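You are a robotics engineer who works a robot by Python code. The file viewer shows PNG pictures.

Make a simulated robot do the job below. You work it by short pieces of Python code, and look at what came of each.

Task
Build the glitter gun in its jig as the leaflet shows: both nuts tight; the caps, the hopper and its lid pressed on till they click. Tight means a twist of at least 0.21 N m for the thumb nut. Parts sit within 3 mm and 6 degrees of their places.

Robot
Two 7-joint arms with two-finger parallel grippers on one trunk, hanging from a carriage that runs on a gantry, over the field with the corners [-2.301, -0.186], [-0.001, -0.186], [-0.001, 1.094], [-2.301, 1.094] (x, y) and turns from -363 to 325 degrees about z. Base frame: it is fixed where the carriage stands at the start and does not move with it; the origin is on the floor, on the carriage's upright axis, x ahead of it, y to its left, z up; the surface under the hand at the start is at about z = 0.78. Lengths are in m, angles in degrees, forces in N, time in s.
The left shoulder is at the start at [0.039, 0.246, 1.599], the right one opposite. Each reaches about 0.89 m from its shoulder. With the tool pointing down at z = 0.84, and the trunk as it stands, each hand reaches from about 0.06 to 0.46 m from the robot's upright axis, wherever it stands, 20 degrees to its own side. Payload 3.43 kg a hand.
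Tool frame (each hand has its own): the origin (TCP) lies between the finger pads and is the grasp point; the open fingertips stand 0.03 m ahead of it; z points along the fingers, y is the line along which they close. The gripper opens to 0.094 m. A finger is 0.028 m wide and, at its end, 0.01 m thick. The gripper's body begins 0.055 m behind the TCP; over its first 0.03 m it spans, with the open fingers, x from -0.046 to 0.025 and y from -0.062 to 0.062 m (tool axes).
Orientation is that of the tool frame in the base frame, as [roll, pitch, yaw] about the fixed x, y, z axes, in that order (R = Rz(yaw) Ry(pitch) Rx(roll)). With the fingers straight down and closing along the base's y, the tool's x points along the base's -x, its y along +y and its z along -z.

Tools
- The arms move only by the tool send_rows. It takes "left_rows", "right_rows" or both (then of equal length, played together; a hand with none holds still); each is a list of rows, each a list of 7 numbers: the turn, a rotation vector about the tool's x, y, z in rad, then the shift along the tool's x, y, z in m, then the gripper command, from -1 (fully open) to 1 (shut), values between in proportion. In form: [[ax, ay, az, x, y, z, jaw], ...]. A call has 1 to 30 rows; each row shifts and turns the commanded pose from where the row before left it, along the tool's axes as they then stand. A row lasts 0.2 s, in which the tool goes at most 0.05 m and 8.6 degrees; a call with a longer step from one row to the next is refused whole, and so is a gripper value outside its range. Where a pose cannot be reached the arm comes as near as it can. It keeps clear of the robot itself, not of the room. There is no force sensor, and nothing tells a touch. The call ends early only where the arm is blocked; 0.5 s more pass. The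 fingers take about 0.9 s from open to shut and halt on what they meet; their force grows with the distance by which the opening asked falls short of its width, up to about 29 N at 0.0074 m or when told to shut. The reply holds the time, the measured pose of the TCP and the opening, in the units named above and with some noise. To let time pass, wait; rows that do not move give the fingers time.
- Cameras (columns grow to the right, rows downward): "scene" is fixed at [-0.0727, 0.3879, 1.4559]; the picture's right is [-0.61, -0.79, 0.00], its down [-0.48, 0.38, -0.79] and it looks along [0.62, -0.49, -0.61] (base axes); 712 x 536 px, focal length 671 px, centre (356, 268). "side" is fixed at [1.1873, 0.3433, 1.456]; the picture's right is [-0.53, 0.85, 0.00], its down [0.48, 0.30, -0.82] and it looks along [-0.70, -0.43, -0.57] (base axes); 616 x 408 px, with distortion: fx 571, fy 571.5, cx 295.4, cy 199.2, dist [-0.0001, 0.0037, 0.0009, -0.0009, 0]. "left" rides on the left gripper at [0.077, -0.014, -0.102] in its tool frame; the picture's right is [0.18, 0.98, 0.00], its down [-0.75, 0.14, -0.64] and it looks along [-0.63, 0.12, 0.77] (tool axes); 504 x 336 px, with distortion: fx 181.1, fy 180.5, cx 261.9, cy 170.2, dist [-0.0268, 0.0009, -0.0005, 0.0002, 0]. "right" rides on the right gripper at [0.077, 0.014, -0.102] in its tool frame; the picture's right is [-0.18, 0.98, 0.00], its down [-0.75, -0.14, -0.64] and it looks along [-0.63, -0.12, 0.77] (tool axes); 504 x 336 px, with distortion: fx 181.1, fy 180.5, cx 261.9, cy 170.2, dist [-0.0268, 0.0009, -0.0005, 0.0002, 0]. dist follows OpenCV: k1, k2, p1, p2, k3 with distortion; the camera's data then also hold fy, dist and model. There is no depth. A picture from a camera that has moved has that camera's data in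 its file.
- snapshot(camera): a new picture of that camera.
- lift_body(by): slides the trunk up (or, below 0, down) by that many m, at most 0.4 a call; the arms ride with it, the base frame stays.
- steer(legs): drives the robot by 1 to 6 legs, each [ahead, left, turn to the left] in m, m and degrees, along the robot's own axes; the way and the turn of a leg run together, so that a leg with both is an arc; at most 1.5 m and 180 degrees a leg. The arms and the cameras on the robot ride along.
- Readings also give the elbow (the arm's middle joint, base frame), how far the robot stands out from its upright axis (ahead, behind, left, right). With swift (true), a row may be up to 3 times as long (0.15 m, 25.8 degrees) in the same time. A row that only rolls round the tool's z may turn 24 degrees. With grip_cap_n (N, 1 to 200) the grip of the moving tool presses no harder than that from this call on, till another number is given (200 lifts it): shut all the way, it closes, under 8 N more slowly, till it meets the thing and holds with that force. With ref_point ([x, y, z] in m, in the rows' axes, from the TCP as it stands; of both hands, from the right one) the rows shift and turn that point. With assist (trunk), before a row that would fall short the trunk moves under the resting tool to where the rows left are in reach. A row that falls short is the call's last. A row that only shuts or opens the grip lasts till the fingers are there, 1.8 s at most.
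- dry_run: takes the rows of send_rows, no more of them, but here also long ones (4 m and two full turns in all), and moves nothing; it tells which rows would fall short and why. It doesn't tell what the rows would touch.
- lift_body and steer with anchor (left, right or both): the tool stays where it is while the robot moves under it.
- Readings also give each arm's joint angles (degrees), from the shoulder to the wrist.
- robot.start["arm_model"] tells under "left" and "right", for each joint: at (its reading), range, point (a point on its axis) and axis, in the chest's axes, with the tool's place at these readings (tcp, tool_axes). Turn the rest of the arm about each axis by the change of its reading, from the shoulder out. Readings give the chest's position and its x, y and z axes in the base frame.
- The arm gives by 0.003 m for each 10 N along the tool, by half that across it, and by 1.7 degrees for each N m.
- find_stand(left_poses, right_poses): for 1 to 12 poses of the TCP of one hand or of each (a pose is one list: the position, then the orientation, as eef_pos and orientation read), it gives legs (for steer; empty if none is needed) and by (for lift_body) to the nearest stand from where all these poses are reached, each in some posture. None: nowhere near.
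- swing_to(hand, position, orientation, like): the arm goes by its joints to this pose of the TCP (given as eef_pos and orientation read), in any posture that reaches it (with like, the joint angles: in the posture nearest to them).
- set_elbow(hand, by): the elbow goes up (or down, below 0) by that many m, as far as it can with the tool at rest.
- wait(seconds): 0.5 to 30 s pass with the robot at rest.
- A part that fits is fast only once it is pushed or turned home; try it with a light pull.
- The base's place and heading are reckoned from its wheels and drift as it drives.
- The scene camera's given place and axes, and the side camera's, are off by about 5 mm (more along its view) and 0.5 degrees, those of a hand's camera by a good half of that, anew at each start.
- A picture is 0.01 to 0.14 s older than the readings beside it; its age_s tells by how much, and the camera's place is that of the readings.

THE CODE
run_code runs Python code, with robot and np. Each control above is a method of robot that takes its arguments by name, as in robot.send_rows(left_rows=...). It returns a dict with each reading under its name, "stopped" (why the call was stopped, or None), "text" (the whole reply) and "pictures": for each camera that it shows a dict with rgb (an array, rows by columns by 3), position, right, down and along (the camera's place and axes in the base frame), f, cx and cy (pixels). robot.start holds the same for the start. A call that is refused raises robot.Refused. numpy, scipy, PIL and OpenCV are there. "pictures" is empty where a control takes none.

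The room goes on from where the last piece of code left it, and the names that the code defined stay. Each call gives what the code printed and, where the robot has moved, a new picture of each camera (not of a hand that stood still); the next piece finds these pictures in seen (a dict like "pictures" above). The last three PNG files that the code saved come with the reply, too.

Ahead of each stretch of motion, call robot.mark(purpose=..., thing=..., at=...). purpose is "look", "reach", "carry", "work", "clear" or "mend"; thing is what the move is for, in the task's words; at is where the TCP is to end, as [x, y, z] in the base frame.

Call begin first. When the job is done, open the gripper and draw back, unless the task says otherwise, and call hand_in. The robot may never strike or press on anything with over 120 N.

Request:
begin()

```text
The code runs in /workdir/runs/start0.
t: 0.0
left_eef_pos: [0.5683, 0.1092, 1.1334]
left_orientation: [-179.9, 0.0, -179.9]
left_gripper_width: 0.0939
left_joint angles: [26.7, -6.6, -13.5, 69.1, 2.6, -96.6, 12.4]
left_elbow: [0.2173, 0.1987, 1.312]
right_eef_pos: [0.4061, -0.3458, 1.0941]
right_orientation: [-179.9, 0.1, -180.0]
right_gripper_width: 0.0942
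right_joint angles: [-2.0, -0.5, 15.0, 100.9, 0.5, -98.9, -15.5]
right_elbow: [0.0584, -0.251, 1.2588]
trunk travel left (down, up): [-0.752, 0.029]
robot x, y, heading: [-0.0006, -0.0044, 0.2]
stands out: [0.615, 0.094, 0.31, 0.408]
chest position: [-0.0014, -0.0002, 1.5987]
chest axes: [[1.0, 0.0, 0.0], [0.0, 1.0, 0.0], [0.0, 0.0, 1.0]]
at 0 s; pictures: scene, right, left, side
```

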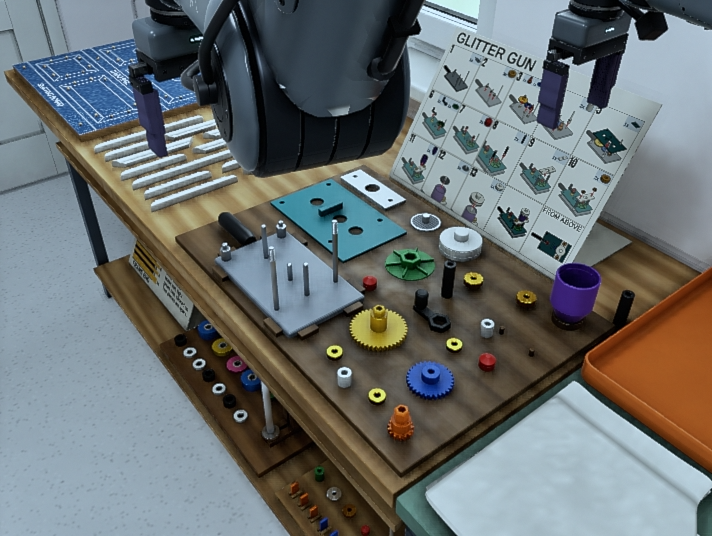

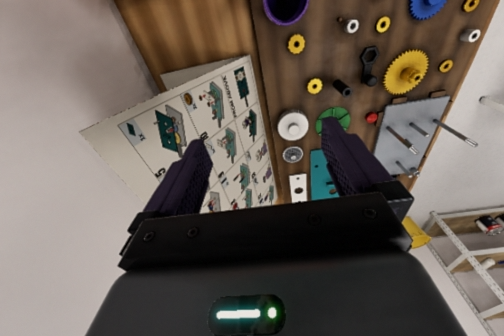

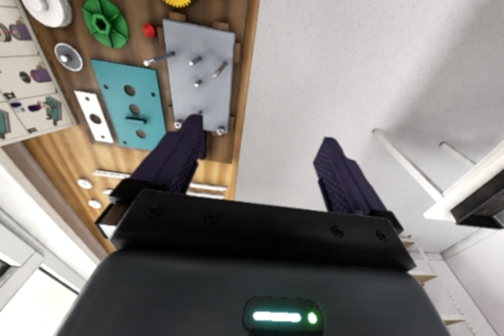

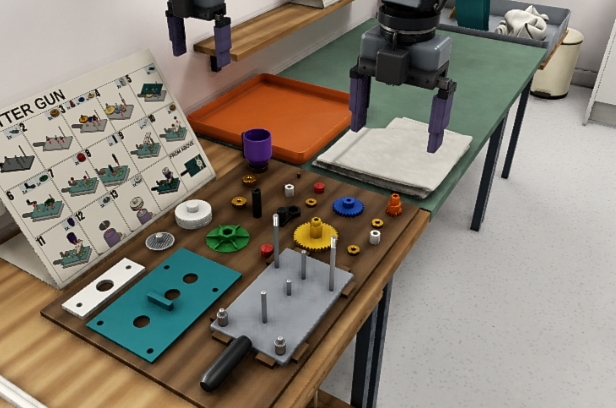

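```python
import cv2, json
from PIL import Image
print(robot.start.keys())
P=robot.start['pictures']
for k,v in P.items():
    print(k,{a:(b if a!='rgb' else b.shape) for a,b in v.items()})
print(robot.start['arm_model'])
def crop(img,box,s,name):
    x0,y0,x1,y1=box
    c=cv2.resize(np.ascontiguousarray(img[y0:y1,x0:x1]),None,fx=s,fy=s,interpolation=cv2.INTER_CUBIC)
    Image.fromarray(c).save(name)
crop(P['scene']['rgb'],(385,20,675,290),5,'a.png')
crop(P['side']['rgb'],(0,40,230,300),5,'b.png')
crop(P['scene']['rgb'],(190,160,650,460),3,'c.png')
```

```text
dict_keys(['stopped', 'text', 't', 'left_eef_pos', 'left_orientation', 'left_gripper_width', 'left_joint angles', 'left_elbow', 'right_eef_pos', 'right_orientation', 'right_gripper_width', 'right_joint angles', 'right_elbow', 'trunk travel left (down, up)', 'robot x, y, heading', 'stands out', 'chest position', 'chest axes', 'pictures', 'arm_model'])
scene {'position': array([-0.0727,  0.3879,  1.4559]), 'right': array([-0.614 , -0.7893,  0.    ]), 'down': array([-0.4827,  0.3755, -0.7912]), 'along': array([ 0.6245, -0.4858, -0.6115]), 'f': 671.1, 'cx': 356.0, 'cy': 268.0, 'age_s': 0.082, 'rgb': (536, 712, 3)}
right {'position': array([ 0.3289, -0.3323,  1.1946]), 'right': array([ 1.826e-01,  9.832e-01, -4.000e-04]), 'down': array([ 0.7532, -0.1396,  0.6428]), 'along': array([ 0.6319, -0.1177, -0.7661]), 'f': 181.1, 'cx': 261.9, 'cy': 170.2, 'fy': 180.5, 'dist': array([-0.0268,  0.0009, -0.0005,  0.0002,  0.    ]), 'model': 'radial', 'age_s': 0.03, 'rgb': (336, 504, 3)}
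left {'position': array([0.4914, 0.0954, 1.2345]), 'right': array([-1.842e-01,  9.829e-01, -2.000e-04]), 'down': array([0.7539, 0.1415, 0.6415]), 'along': array([ 0.6305,  0.1181, -0.7671]), 'f': 181.1, 'cx': 261.9, 'cy': 170.2, 'fy': 180.5, 'dist': array([-0.0268,  0.0009, -0.0005,  0.0002,  0.    ]), 'model': 'radial', 'age_s': 0.018, 'rgb': (336, 504, 3)}
side {'position': array([1.1873, 0.3433, 1.456 ]), 'right': array([-0.5259,  0.8505,  0.    ]), 'down': array([ 0.4833,  0.2988, -0.8229]), 'along': array([-0.6999, -0.4328, -0.5682]), 'f': 571.0, 'cx': 295.4, 'cy': 199.2, 'fy': 571.5, 'dist': array([-0.0001,  0.0037,  0.0009, -0.0009,  0.    ]), 'model': 'radial', 'age_s': 0.085, 'rgb': (408, 616, 3)}
{'left': {'at': [26.73, -6.6, -13.49, 69.11, 2.57, -96.59, 12.42], 'range': [[-66.0, 170.0], [-23.0, 147.0], [-147.0, 147.0], [2.0, 144.0], [-84.0, 84.0], [-115.0, 115.0], [-172.0, 172.0]], 'point': [[0.04, 0.1732, 0.0], [0.04, 0.2462, 0.0], [0.0854, 0.2345, -0.0902], [0.2182, 0.2, -0.2861], [0.4933, 0.1264, -0.2847], [0.5691, 0.1097, -0.2758], [0.5691, 0.1097, -0.3308]], 'axis': [[0.0, -1.0, 0.0], [0.8931, 0.0, 0.4499], [-0.4469, 0.1149, 0.8872], [-0.2585, -0.966, -0.0052], [-0.1121, 0.0247, 0.9934], [-0.2152, -0.9766, 0.0], [0.0, 0.0, 1.0]], 'slides': [False, False, False, False, False, False, False], 'tcp': [0.5691, 0.1097, -0.4658], 'tool_axes': [[-1.0, 0.0001, 0.0], [0.0001, 1.0, 0.0], [0.0, 0.0, -1.0]]}, 'right': {'at': [-2.03, -0.46, 15.01, 100.93, 0.52, -98.86, -15.53], 'range': [[-66.0, 170.0], [-23.0, 147.0], [-147.0, 147.0], [2.0, 144.0], [-84.0, 84.0], [-115.0, 115.0], [-172.0, 172.0]], 'point': [[0.04, -0.1732, 0.0], [0.04, -0.2462, 0.0], [0.0364, -0.2454, -0.1016], [0.0582, -0.2516, -0.3397], [0.333, -0.3252, -0.327], [0.4074, -0.3459, -0.315], [0.4074, -0.3459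, -0.37]], 'axis': [[0.0, -1.0, 0.0], [-0.9994, 0.0, 0.0353], [-0.0353, 0.008, -0.9993], [-0.259, -0.9659, 0.0014], [0.1483, -0.0412, -0.9881], [-0.2678, -0.9635, 0.0], [0.0, 0.0, -1.0]], 'slides': [False, False, False, False, False, False, False], 'tcp': [0.4074, -0.3459, -0.505], 'tool_axes': [[-1.0, 0.0, 0.0], [0.0, 1.0, 0.0], [0.0, 0.0, -1.0]]}}
at 0 s; pictures: a.png, b.png, c.png
```

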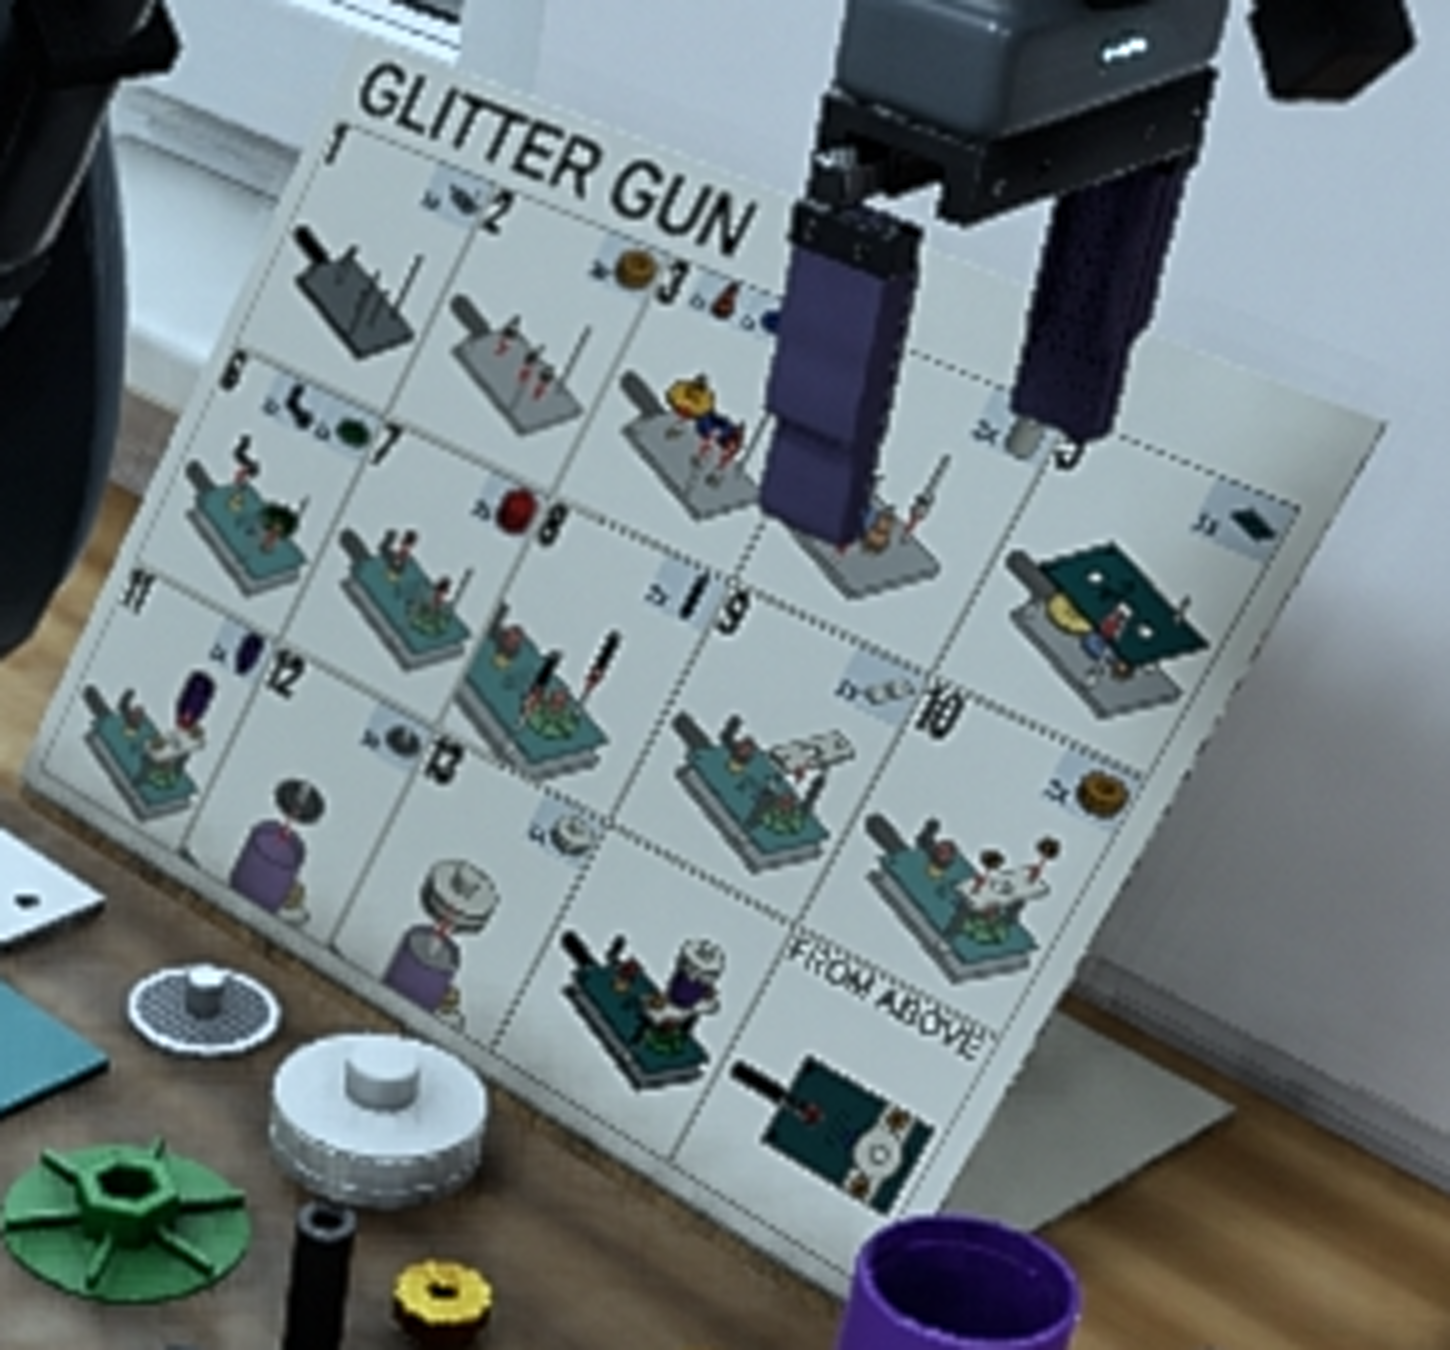

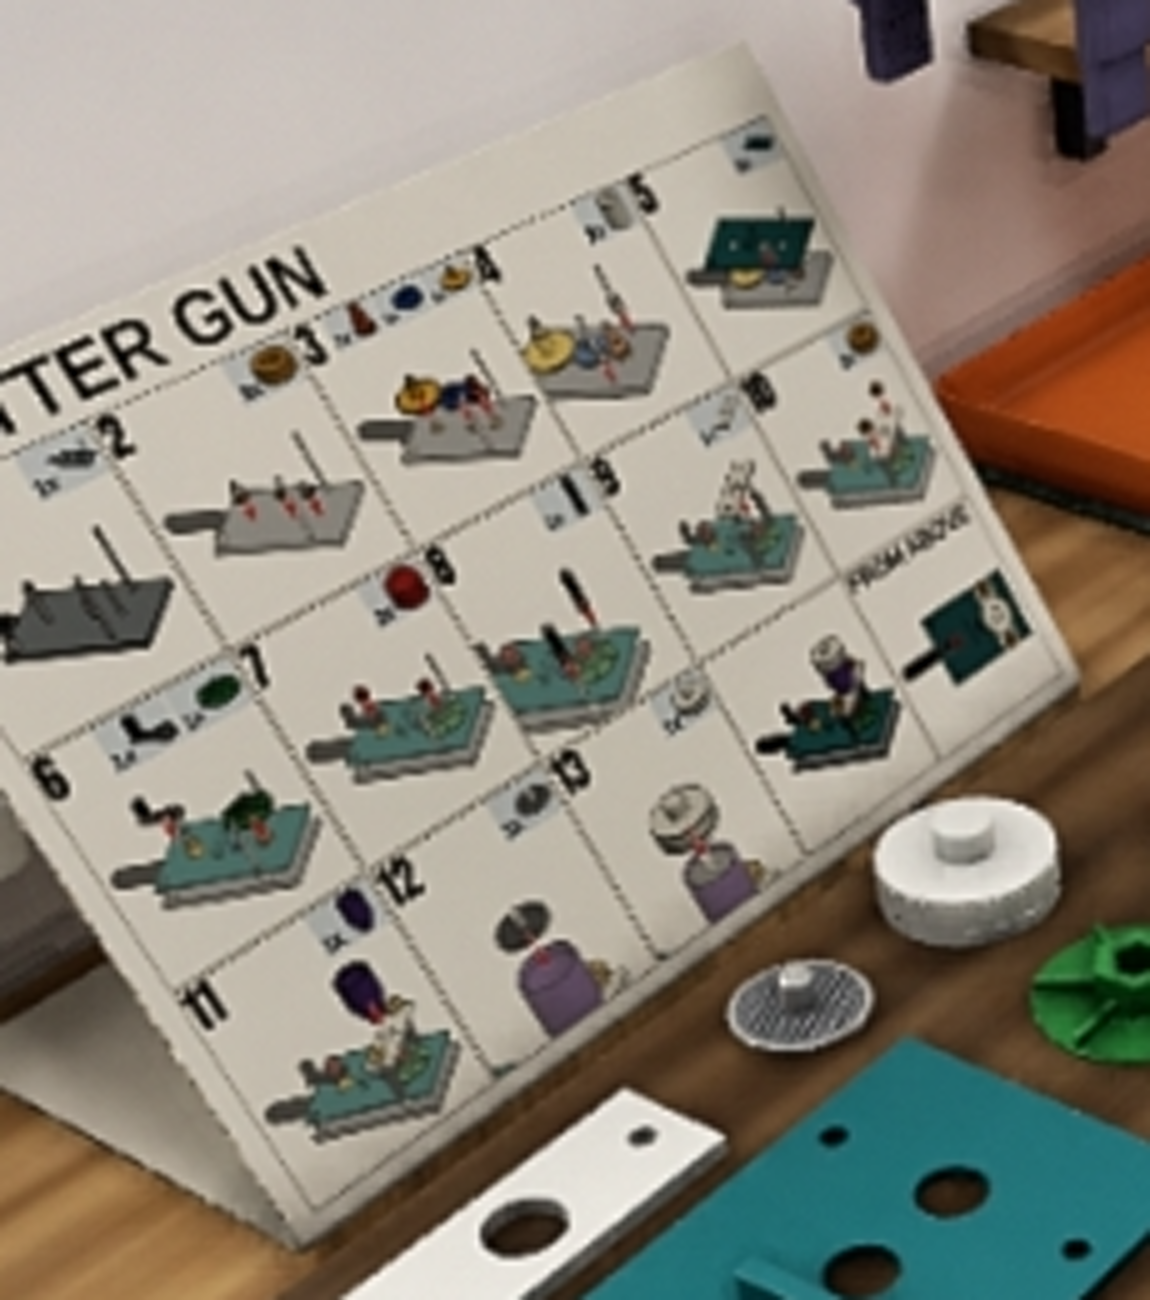

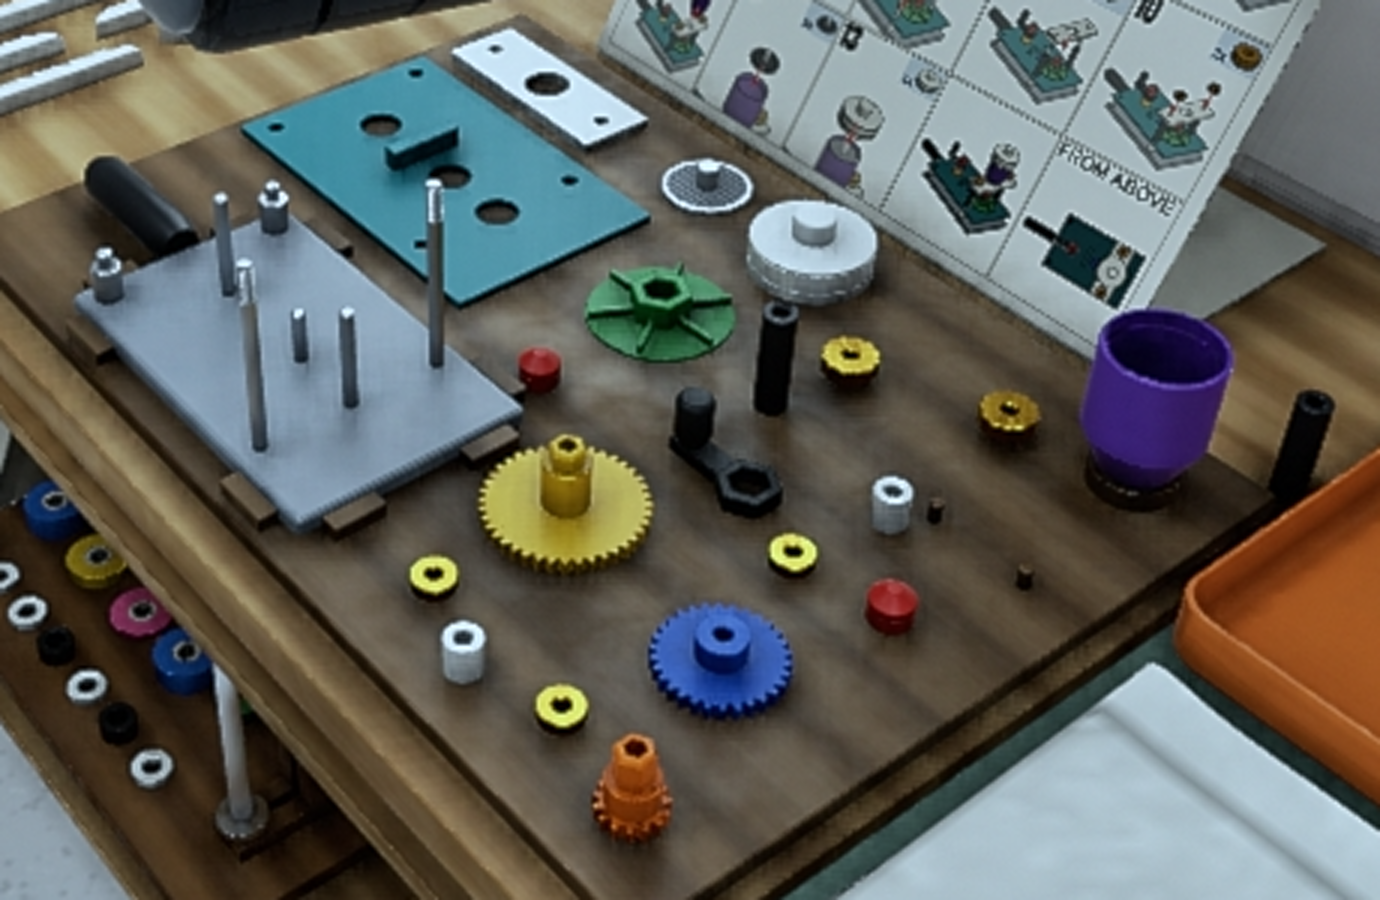

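```python
def snap(cam,n=1):
    acc=None;poses=[]
    for i in range(n):
        r=robot.snapshot(camera=cam)
        p=r['pictures'][cam]
        acc=p['rgb'].astype(np.float32) if acc is None else acc+p['rgb']
        poses.append(p)
    q=dict(p); q['rgbf']=acc/n; q['rgb']=np.clip(acc/n+.5,0,255).astype(np.uint8)
    for k in ['position','right','down','along']:
        q[k]=np.mean([x[k] for x in poses],0)
    q['r']={k:v for k,v in r.items() if k!='pictures'}
    return q
import time
t0=time.time()
S0={c:snap(c,8) for c in ['scene','side','left','right']}
print(time.time()-t0, S0['right']['r'])
def crop(img,box,s,name=None,gamma=1.0,grid=0):
    x0,y0,x1,y1=box
    a=np.ascontiguousarray(img[y0:y1,x0:x1]).astype(np.float32)
    c=cv2.resize(a,None,fx=s,fy=s,interpolation=cv2.INTER_CUBIC)
    c=(np.clip(c/255,0,1)**gamma*255).astype(np.uint8)
    if grid:
        for x in range((x0//grid+1)*grid,x1,grid):
            X=int((x-x0+.5)*s); cv2.line(c,(X,0),(X,8),(255,255,0),1); cv2.putText(c,str(x),(X-12,20),0,.4,(255,255,0),1)
        for y in range((y0//grid+1)*grid,y1,grid):
            Y=int((y-y0+.5)*s); cv2.line(c,(0,Y),(8,Y),(255,255,0),1); cv2.putText(c,str(y),(10,Y+4),0,.4,(255,255,0),1)
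    if name: Image.fromarray(c).save(name)
    return c
crop(S0['side']['rgbf'],(140,110,440,300),5,'a.png',.8,10)
crop(S0['side']['rgbf'],(40,200,380,408),4,'b.png',.8,10)
crop(S0['right']['rgbf'],(230,0,504,220),5,'c.png',.8,10)
```

```text
9.278815984725952 {'stopped': None, 'text': 'taken', 'taken': ''}
at 0 s; pictures: a.png, b.png, c.png
```

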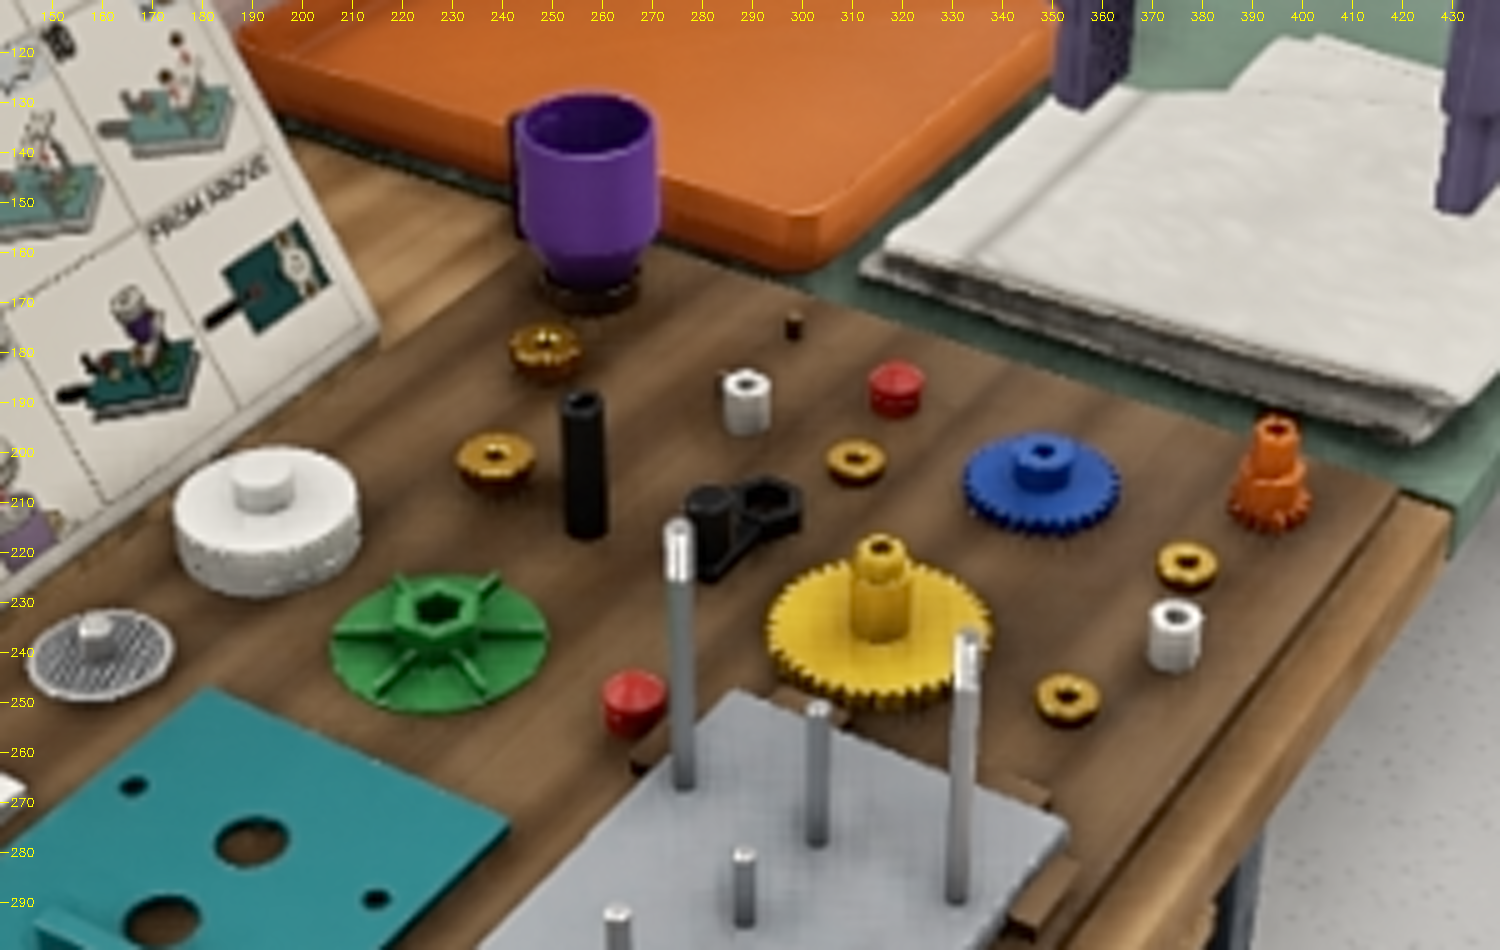

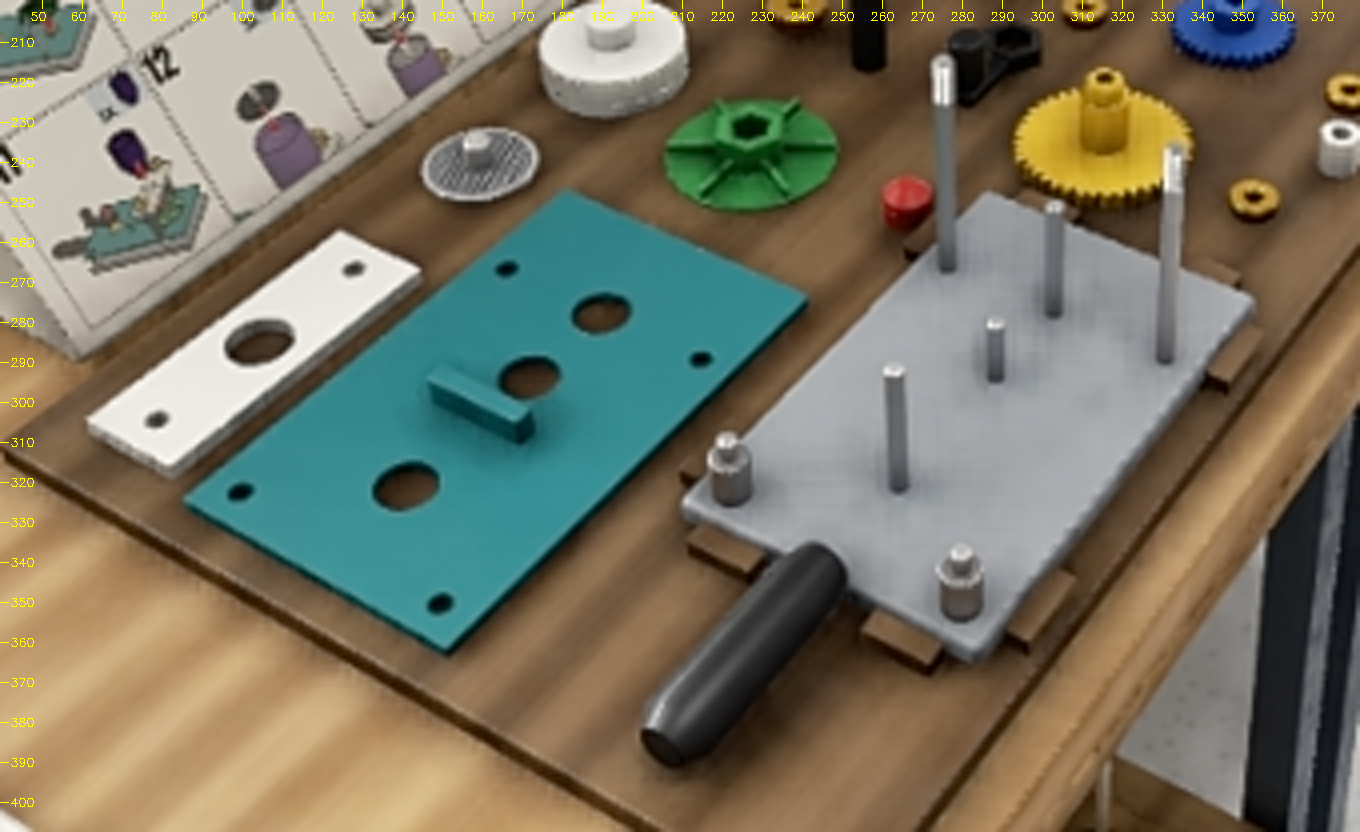

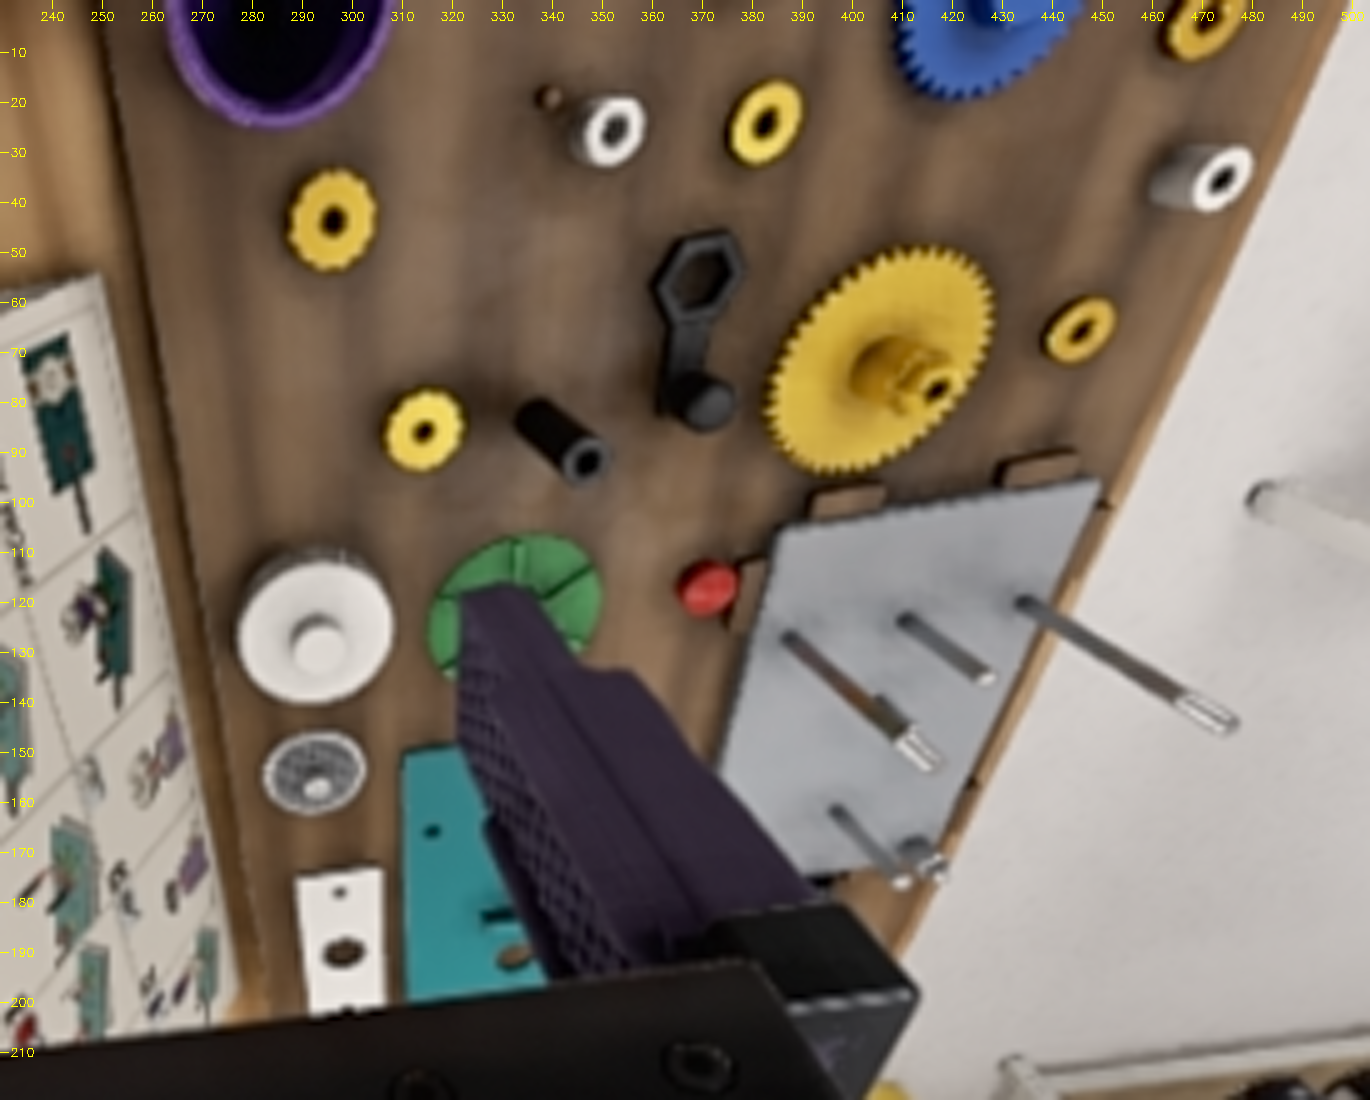

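```python
crop(S0['scene']['rgbf'],(200,160,450,350),6,'a.png',.8,10)
crop(S0['scene']['rgbf'],(400,200,650,390),6,'b.png',.8,10)
crop(S0['left']['rgbf'],(20,0,270,190),6,'c.png',.8,10)
```

```text
at 0 s; pictures: a.png, b.png, c.png
```

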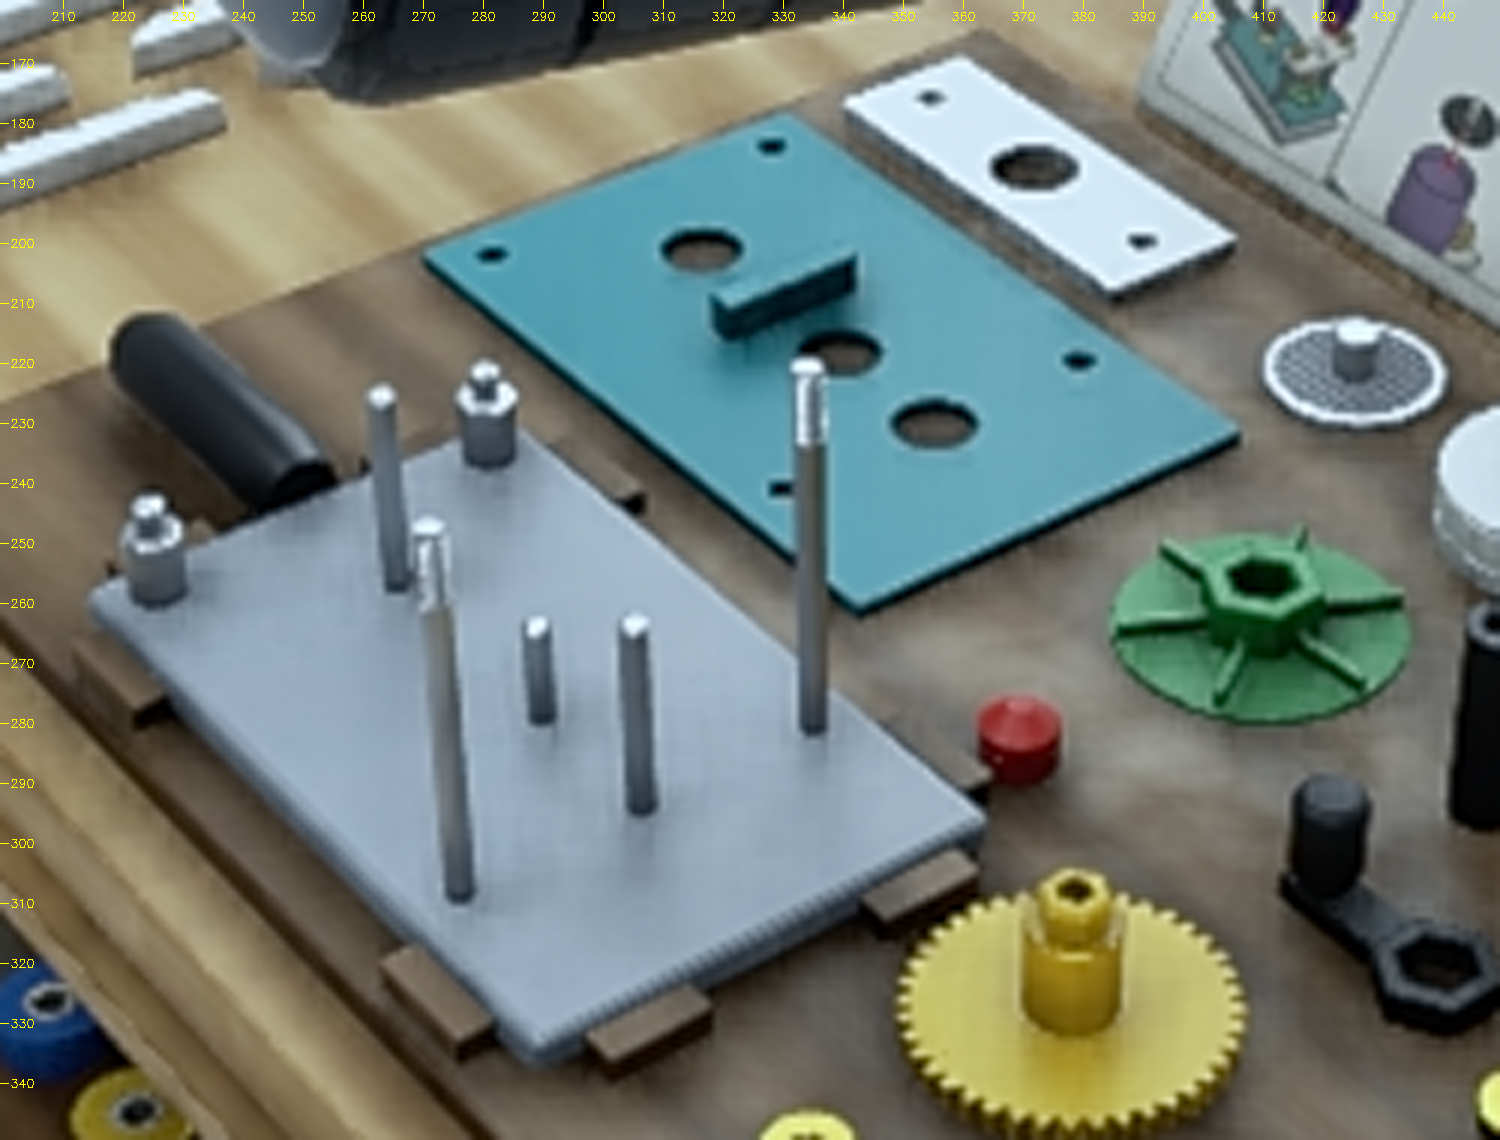

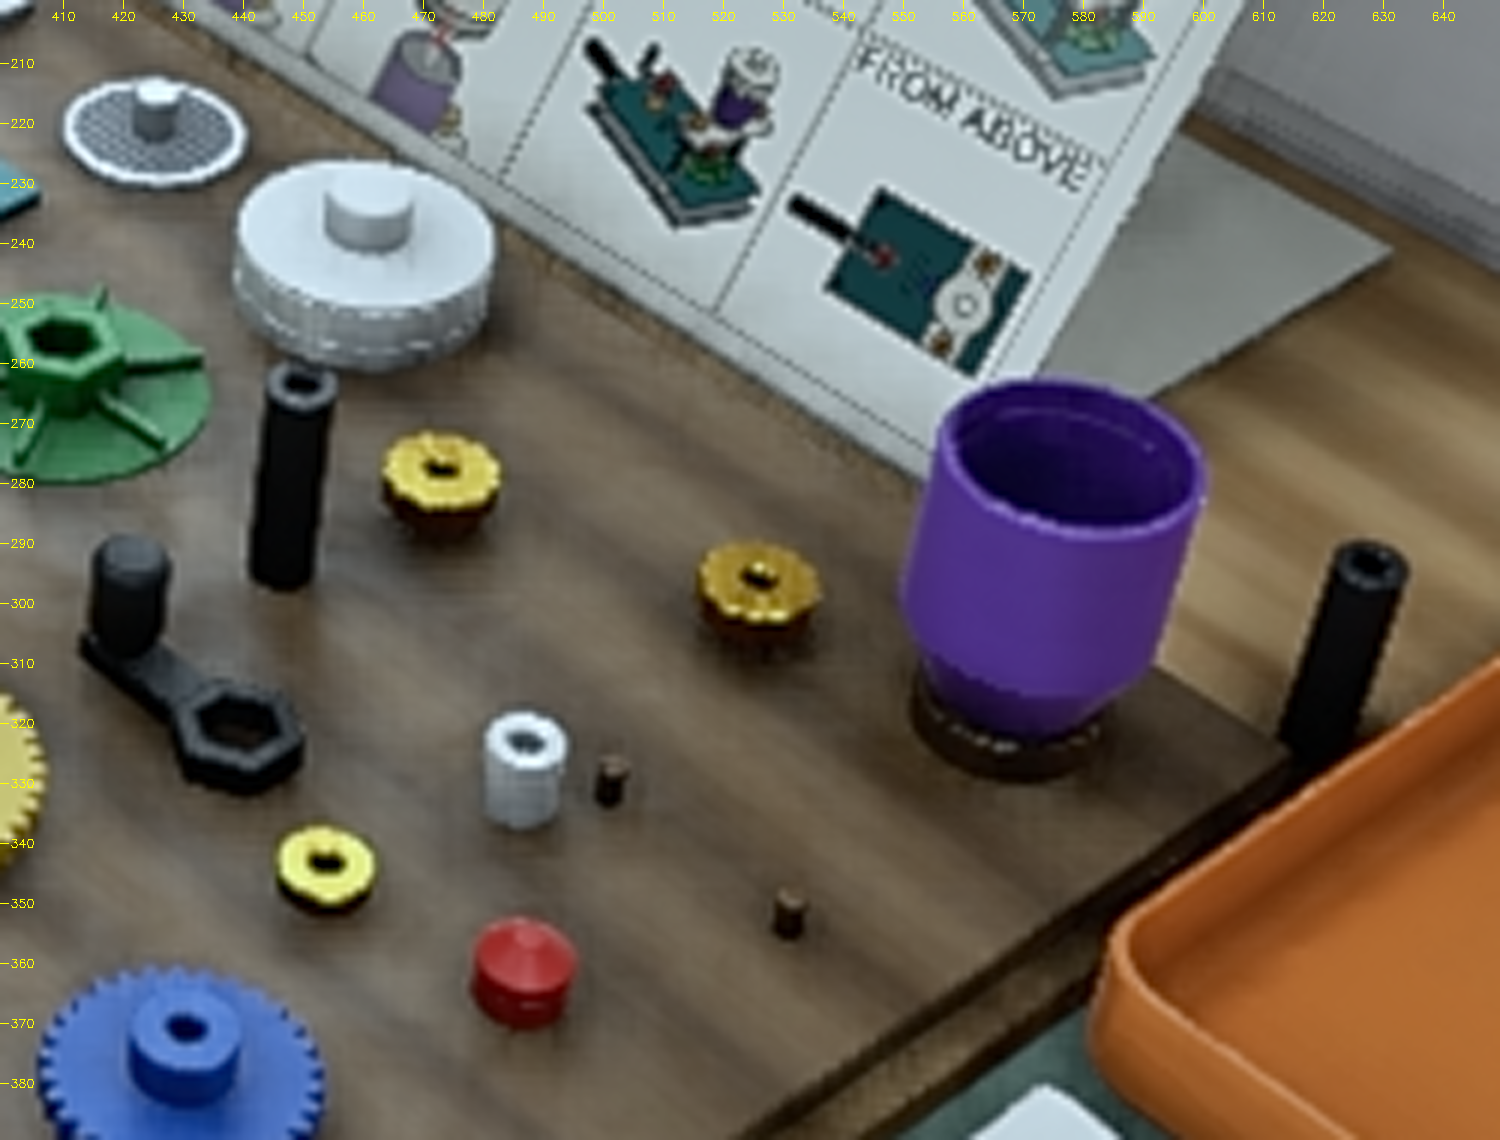

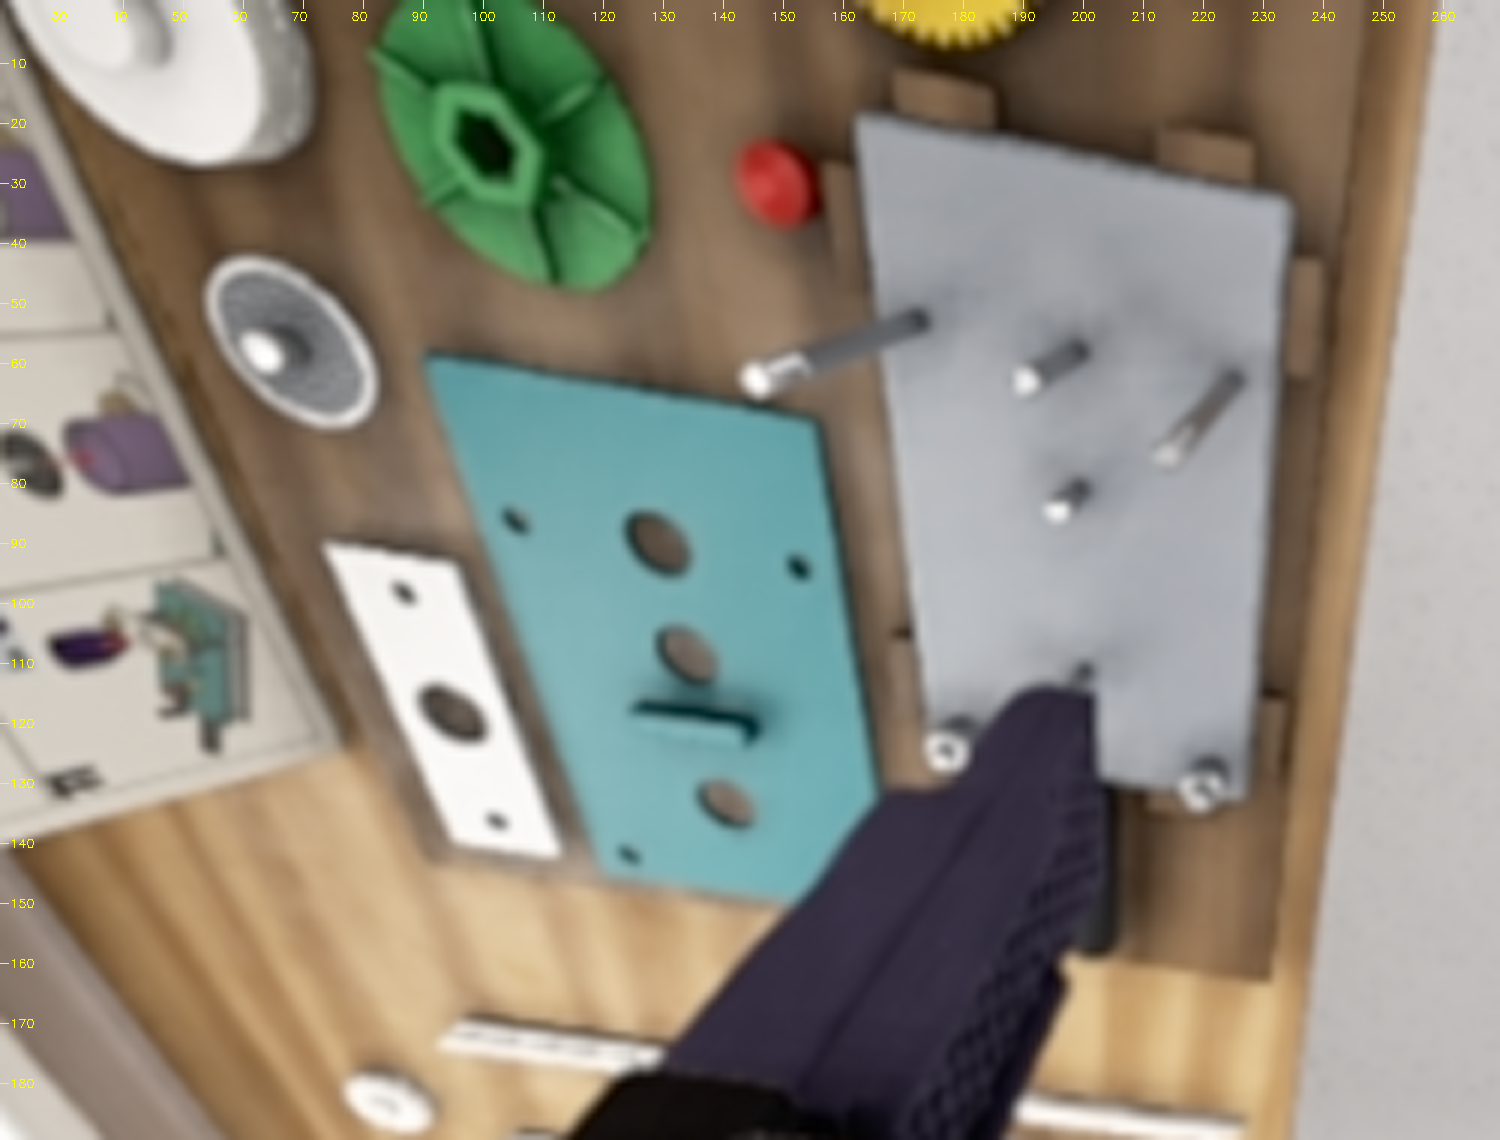

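```python
from scipy.spatial.transform import Rotation as Rot
from scipy.optimize import least_squares
np.set_printoptions(precision=4,suppress=True,linewidth=160)
def camR(p):
    R=np.stack([p['right'],p['down'],p['along']],1)
    u,s,vt=np.linalg.svd(R); return u@vt
def intr(p):
    return (p['f'],p.get('fy',p['f']),p['cx'],p['cy'],np.array(p.get('dist',np.zeros(5))))
def projc(K,Xc):
    fx,fy,cx,cy,d=K
    Xc=np.atleast_2d(Xc)
    x=Xc[:,0]/Xc[:,2]; y=Xc[:,1]/Xc[:,2]; r2=x*x+y*y
    k=1+d[0]*r2+d[1]*r2**2+d[4]*r2**3
    xd=x*k+2*d[2]*x*y+d[3]*(r2+2*x*x); yd=y*k+d[2]*(r2+2*y*y)+2*d[3]*x*y
    return np.stack([fx*xd+cx,fy*yd+cy],1)
def cpose(p,c):
    R=camR(p); return R@Rot.from_rotvec(c[:3]).as_matrix(), p['position']+R@c[3:6]
CAL={c:np.zeros(6) for c in ['scene','side','left','right']}
def proj(p,cam,X,c=None):
    R,t=cpose(p,CAL[cam] if c is None else c)
    return projc(intr(p),(np.atleast_2d(X)-t)@R)
def ray(p,cam,uv):
    fx,fy,cx,cy,d=intr(p)
    n=cv2.undistortPointsIter(np.array(uv,float).reshape(-1,1,2),np.array([[fx,0,cx],[0,fy,cy],[0,0,1]]),d,None,None,(3,50,1e-9)).reshape(-1,2)
    R,t=cpose(p,CAL[cam]); v=np.c_[n,np.ones(len(n))]@R.T
    return t,v/np.linalg.norm(v,axis=1)[:,None]
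def onz(p,cam,uv,z):
    t,v=ray(p,cam,uv); return np.squeeze(t+v*((z-t[2])/v[:,2])[:,None])
OBS=[] # (pic,cam,name,uv,sigma)
def add(p,cam,x0,y0,s,d,sig=.3):
    for k,(X,Y) in d.items(): OBS.append((p,cam,k,np.array([x0+X/s-.5,y0+Y/s-.5]),sig))
add(S0['scene'],'scene',200,160,6,dict(cA=(491,255),cB=(771,146),cC=(1078,360),H1=(702,250),H2=(840,353),H3=(934,424),b1=(931,97),b2=(1035,167),b3=(1142,241),P1=(382,396),P2=(538,625),P3=(635,624),Rm=(808,368),Rp=(429,526),Qp=(149,503),Qm=(485,371),P1b=(398,584),P2b=(541,716),P3b=(642,806),Rmb=(813,727),Rpb=(460,893),sieve=(1357,332),green=(1262,577),red1=(1020,707),yel=(1075,888)))
add(S0['scene'],'scene',400,200,6,dict(lid=(369,188),blk1=(302,382),nut1=(441,467),nut2=(759,577),wh1=(526,741),wa1=(327,862),red2=(525,940),blue=(185,1027),crh=(238,720),crk=(131,555),hop=(1072,456),peg1=(611,765),peg2=(790,897)))
add(S0['scene'],'scene',190,160,3,dict(wa2=(434,573),wa3=(561,705),wh2=(463,637),org=(635,747)))
add(S0['side'],'side',140,110,5,dict(hop=(587,123),nut2=(546,344),nut1=(495,456),blk1=(582,402),wh1=(747,383),red2=(896,372),wa1=(856,458),blue=(1043,451),org=(1277,428),wa3=(1187,561),wa2=(1067,695),wh2=(1177,615),yel=(881,546),crh=(768,493),crk=(711,497),lid=(263,478),sieve=(96,623),green=(436,604),red1=(634,682),Rm=(679,526),Rp=(967,637),P3=(819,708),P2=(744,854),P1=(618,912),Rmb=(684,784),Rpb=(956,898),P3b=(817,841),P2b=(744,920),peg2=(794,318)))
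add(S0['side'],'side',40,200,4,dict(cB=(240,491),cA=(440,603),cC=(507,268),cD=(701,359),H1=(406,485),H2=(530,377),H3=(601,312),b1=(157,419),b2=(259,341),b3=(353,269),P1b=(899,486),Qm=(727,439),Qp=(961,552)))
add(S0['right'],'right',230,0,5,dict(nut2=(333,220),nut1=(424,431),wh1=(615,130),wa1=(766,122),wh2=(1221,178),wa2=(1080,330),yel=(937,388),crh=(700,275),crk=(706,404),blk1=(587,461),lid=(318,650),sieve=(317,788),red1=(712,589),Rm=(928,764),Rp=(1229,724),P3=(985,677),P1=(901,880),Rmb=(790,638),Rpb=(1024,602),P3b=(906,621),P1b=(837,811),cC=(432,831),b3=(339,892),b2=(343,952),peg1=(551,97)))
add(S0['left'],'left',20,0,6,dict(green=(483,143),red1=(772,185),sieve=(260,353),Rm=(757,379),Rmb=(920,320),P3=(1025,381),P3b=(1079,350),Rp=(1166,455),Rpb=(1235,378),P2=(1057,511),P2b=(1080,490),cC=(515,520),cD=(798,567),H3=(657,543),H2=(686,654),H1=(725,803),cB=(629,854),b3=(404,593),b2=(453,713),b1=(497,820)))
def tri(obs):
    A=np.zeros((3,3));b=np.zeros(3)
    for p,cam,uv in obs:
        t,v=ray(p,cam,uv);v=v[0];M=np.eye(3)-np.outer(v,v);A+=M;b+=M@t
    return np.linalg.solve(A,b)
cams=['scene','side','left','right']
def BA(extra=None):
    names=sorted({o[2] for o in OBS if sum(q[2]==o[2] for q in OBS)>1})
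    X0=np.array([tri([(o[0],o[1],o[3]) for o in OBS if o[2]==n]) for n in names])
    ob=[o for o in OBS if o[2] in names]
    def f(x):
        C={c:x[6*i:6*i+6] for i,c in enumerate(cams)}; X=dict(zip(names,x[24:].reshape(-1,3)))
        r=[((proj(o[0],o[1],X[o[2]],C[o[1]])[0]-o[3])/o[4]) for o in ob]
        for c in cams:
            k=1 if c in('scene','side') else .6
            r.append(C[c]/(k*np.array([.006,.006,.006,.004,.004,.007])))
        if extra: r+=extra(C,X)
        return np.concatenate(r)
    s=least_squares(f,np.r_[np.concatenate([CAL[c] for c in cams]),X0.ravel()],loss='soft_l1',x_scale=.003)
    for i,c in enumerate(cams): CAL[c]=s.x[6*i:6*i+6]
    res=s.fun[:2*len(ob)].reshape(-1,2)
    print('rms',np.sqrt((res**2).mean()),[(o[1],o[2],r.round(1)) for o,r in zip(ob,res) if abs(r).max()>2.5])
    return dict(zip(names,s.x[24:].reshape(-1,3)))
def ex(C,X):
    r=[]
    for grp in (['cA','cB','cC','cD','H1','H2','H3'],['P1b','P2b','P3b','Rmb','Rpb'],['wa1','wa2','wa3'],['wh1','wh2'],['nut1','nut2'],['b1','b2','b3'],['Rm','Rp']):
        z=np.array([X[g][2] for g in grp]); r.append((z-z.mean())/.0003)
    for g in ['P1','P2','P3','Rm','Rp']: r.append((X[g]-X[g+'b'])[:2]/.0003)
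    return r
PT=BA(ex)
for k,v in PT.items(): print(k,v)
print(CAL)
```

```text
rms 0.7971550353379087 [('side', 'lid', array([-2.6, -3.2])), ('right', 'crk', array([3.8, 1.7])), ('right', 'red1', array([1. , 2.7])), ('right', 'Rm', array([5., 1.])), ('left', 'red1', array([-3.4, -0.4]))]
H1 [ 0.7839 -0.1883  0.7962]
H2 [ 0.7135 -0.1879  0.7962]
H3 [ 0.6685 -0.1881  0.7962]
P1 [ 0.6879 -0.0225  0.8629]
P1b [ 0.688  -0.0223  0.8025]
P2 [ 0.6183 -0.0226  0.8314]
P2b [ 0.6183 -0.0225  0.8024]
P3 [ 0.5729 -0.0225  0.8595]
P3b [ 0.573  -0.0223  0.8025]
Qm [ 0.7241 -0.0749  0.8302]
Qp [0.724  0.0296 0.8305]
Rm [ 0.573  -0.0755  0.912 ]
Rmb [ 0.573  -0.0753  0.8024]
Rp [0.5729 0.0309 0.9121]
Rpb [0.5728 0.0311 0.8025]
b1 [ 0.8114 -0.2966  0.798 ]
b2 [ 0.7581 -0.2963  0.798 ]
b3 [ 0.7054 -0.2957  0.798 ]
blk1 [ 0.4557 -0.1982  0.8506]
blue [ 0.3404 -0.0578  0.8108]
cA [ 0.82   -0.136   0.7962]
cB [ 0.8202 -0.2403  0.7963]
cC [ 0.6687 -0.2411  0.7963]
cD [ 0.6685 -0.1348  0.7962]
crh [ 0.4118 -0.1424  0.8016]
crk [ 0.4527 -0.1426  0.8249]
green [ 0.5448 -0.2029  0.8093]
hop [ 0.3076 -0.2979  0.8739]
lid [ 0.5299 -0.2986  0.8241]
nut1 [ 0.4493 -0.2473  0.804 ]
nut2 [ 0.3704 -0.2789  0.804 ]
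org [0.3037 0.0247 0.8302]
peg1 [ 0.3482 -0.2026  0.8003]
peg2 [ 0.2935 -0.2024  0.8001]
red1 [ 0.5418 -0.1175  0.8072]
red2 [ 0.3164 -0.1386  0.807 ]
sieve [ 0.6185 -0.3033  0.8081]
wa1 [ 0.3672 -0.1277  0.7979]
wa2 [0.4559 0.0122 0.7979]
wa3 [0.36   0.0156 0.7979]
wh1 [ 0.36   -0.1841  0.8099]
wh2 [0.4074 0.032  0.8099]
yel [ 0.4565 -0.0653  0.8344]
{'scene': array([-0.0046,  0.0016, -0.008 , -0.0006,  0.0074,  0.0004]), 'side': array([-0.0023,  0.0012, -0.0015, -0.0018, -0.0018,  0.0001]), 'left': array([-0.0009, -0.0031, -0.0008,  0.0001, -0.0009,  0.0011]), 'right': array([ 0.0022, -0.0014, -0.0035,  0.0001,  0.002 , -0.0016])}
at 0 s; pictures: none, as the robot has not moved
```

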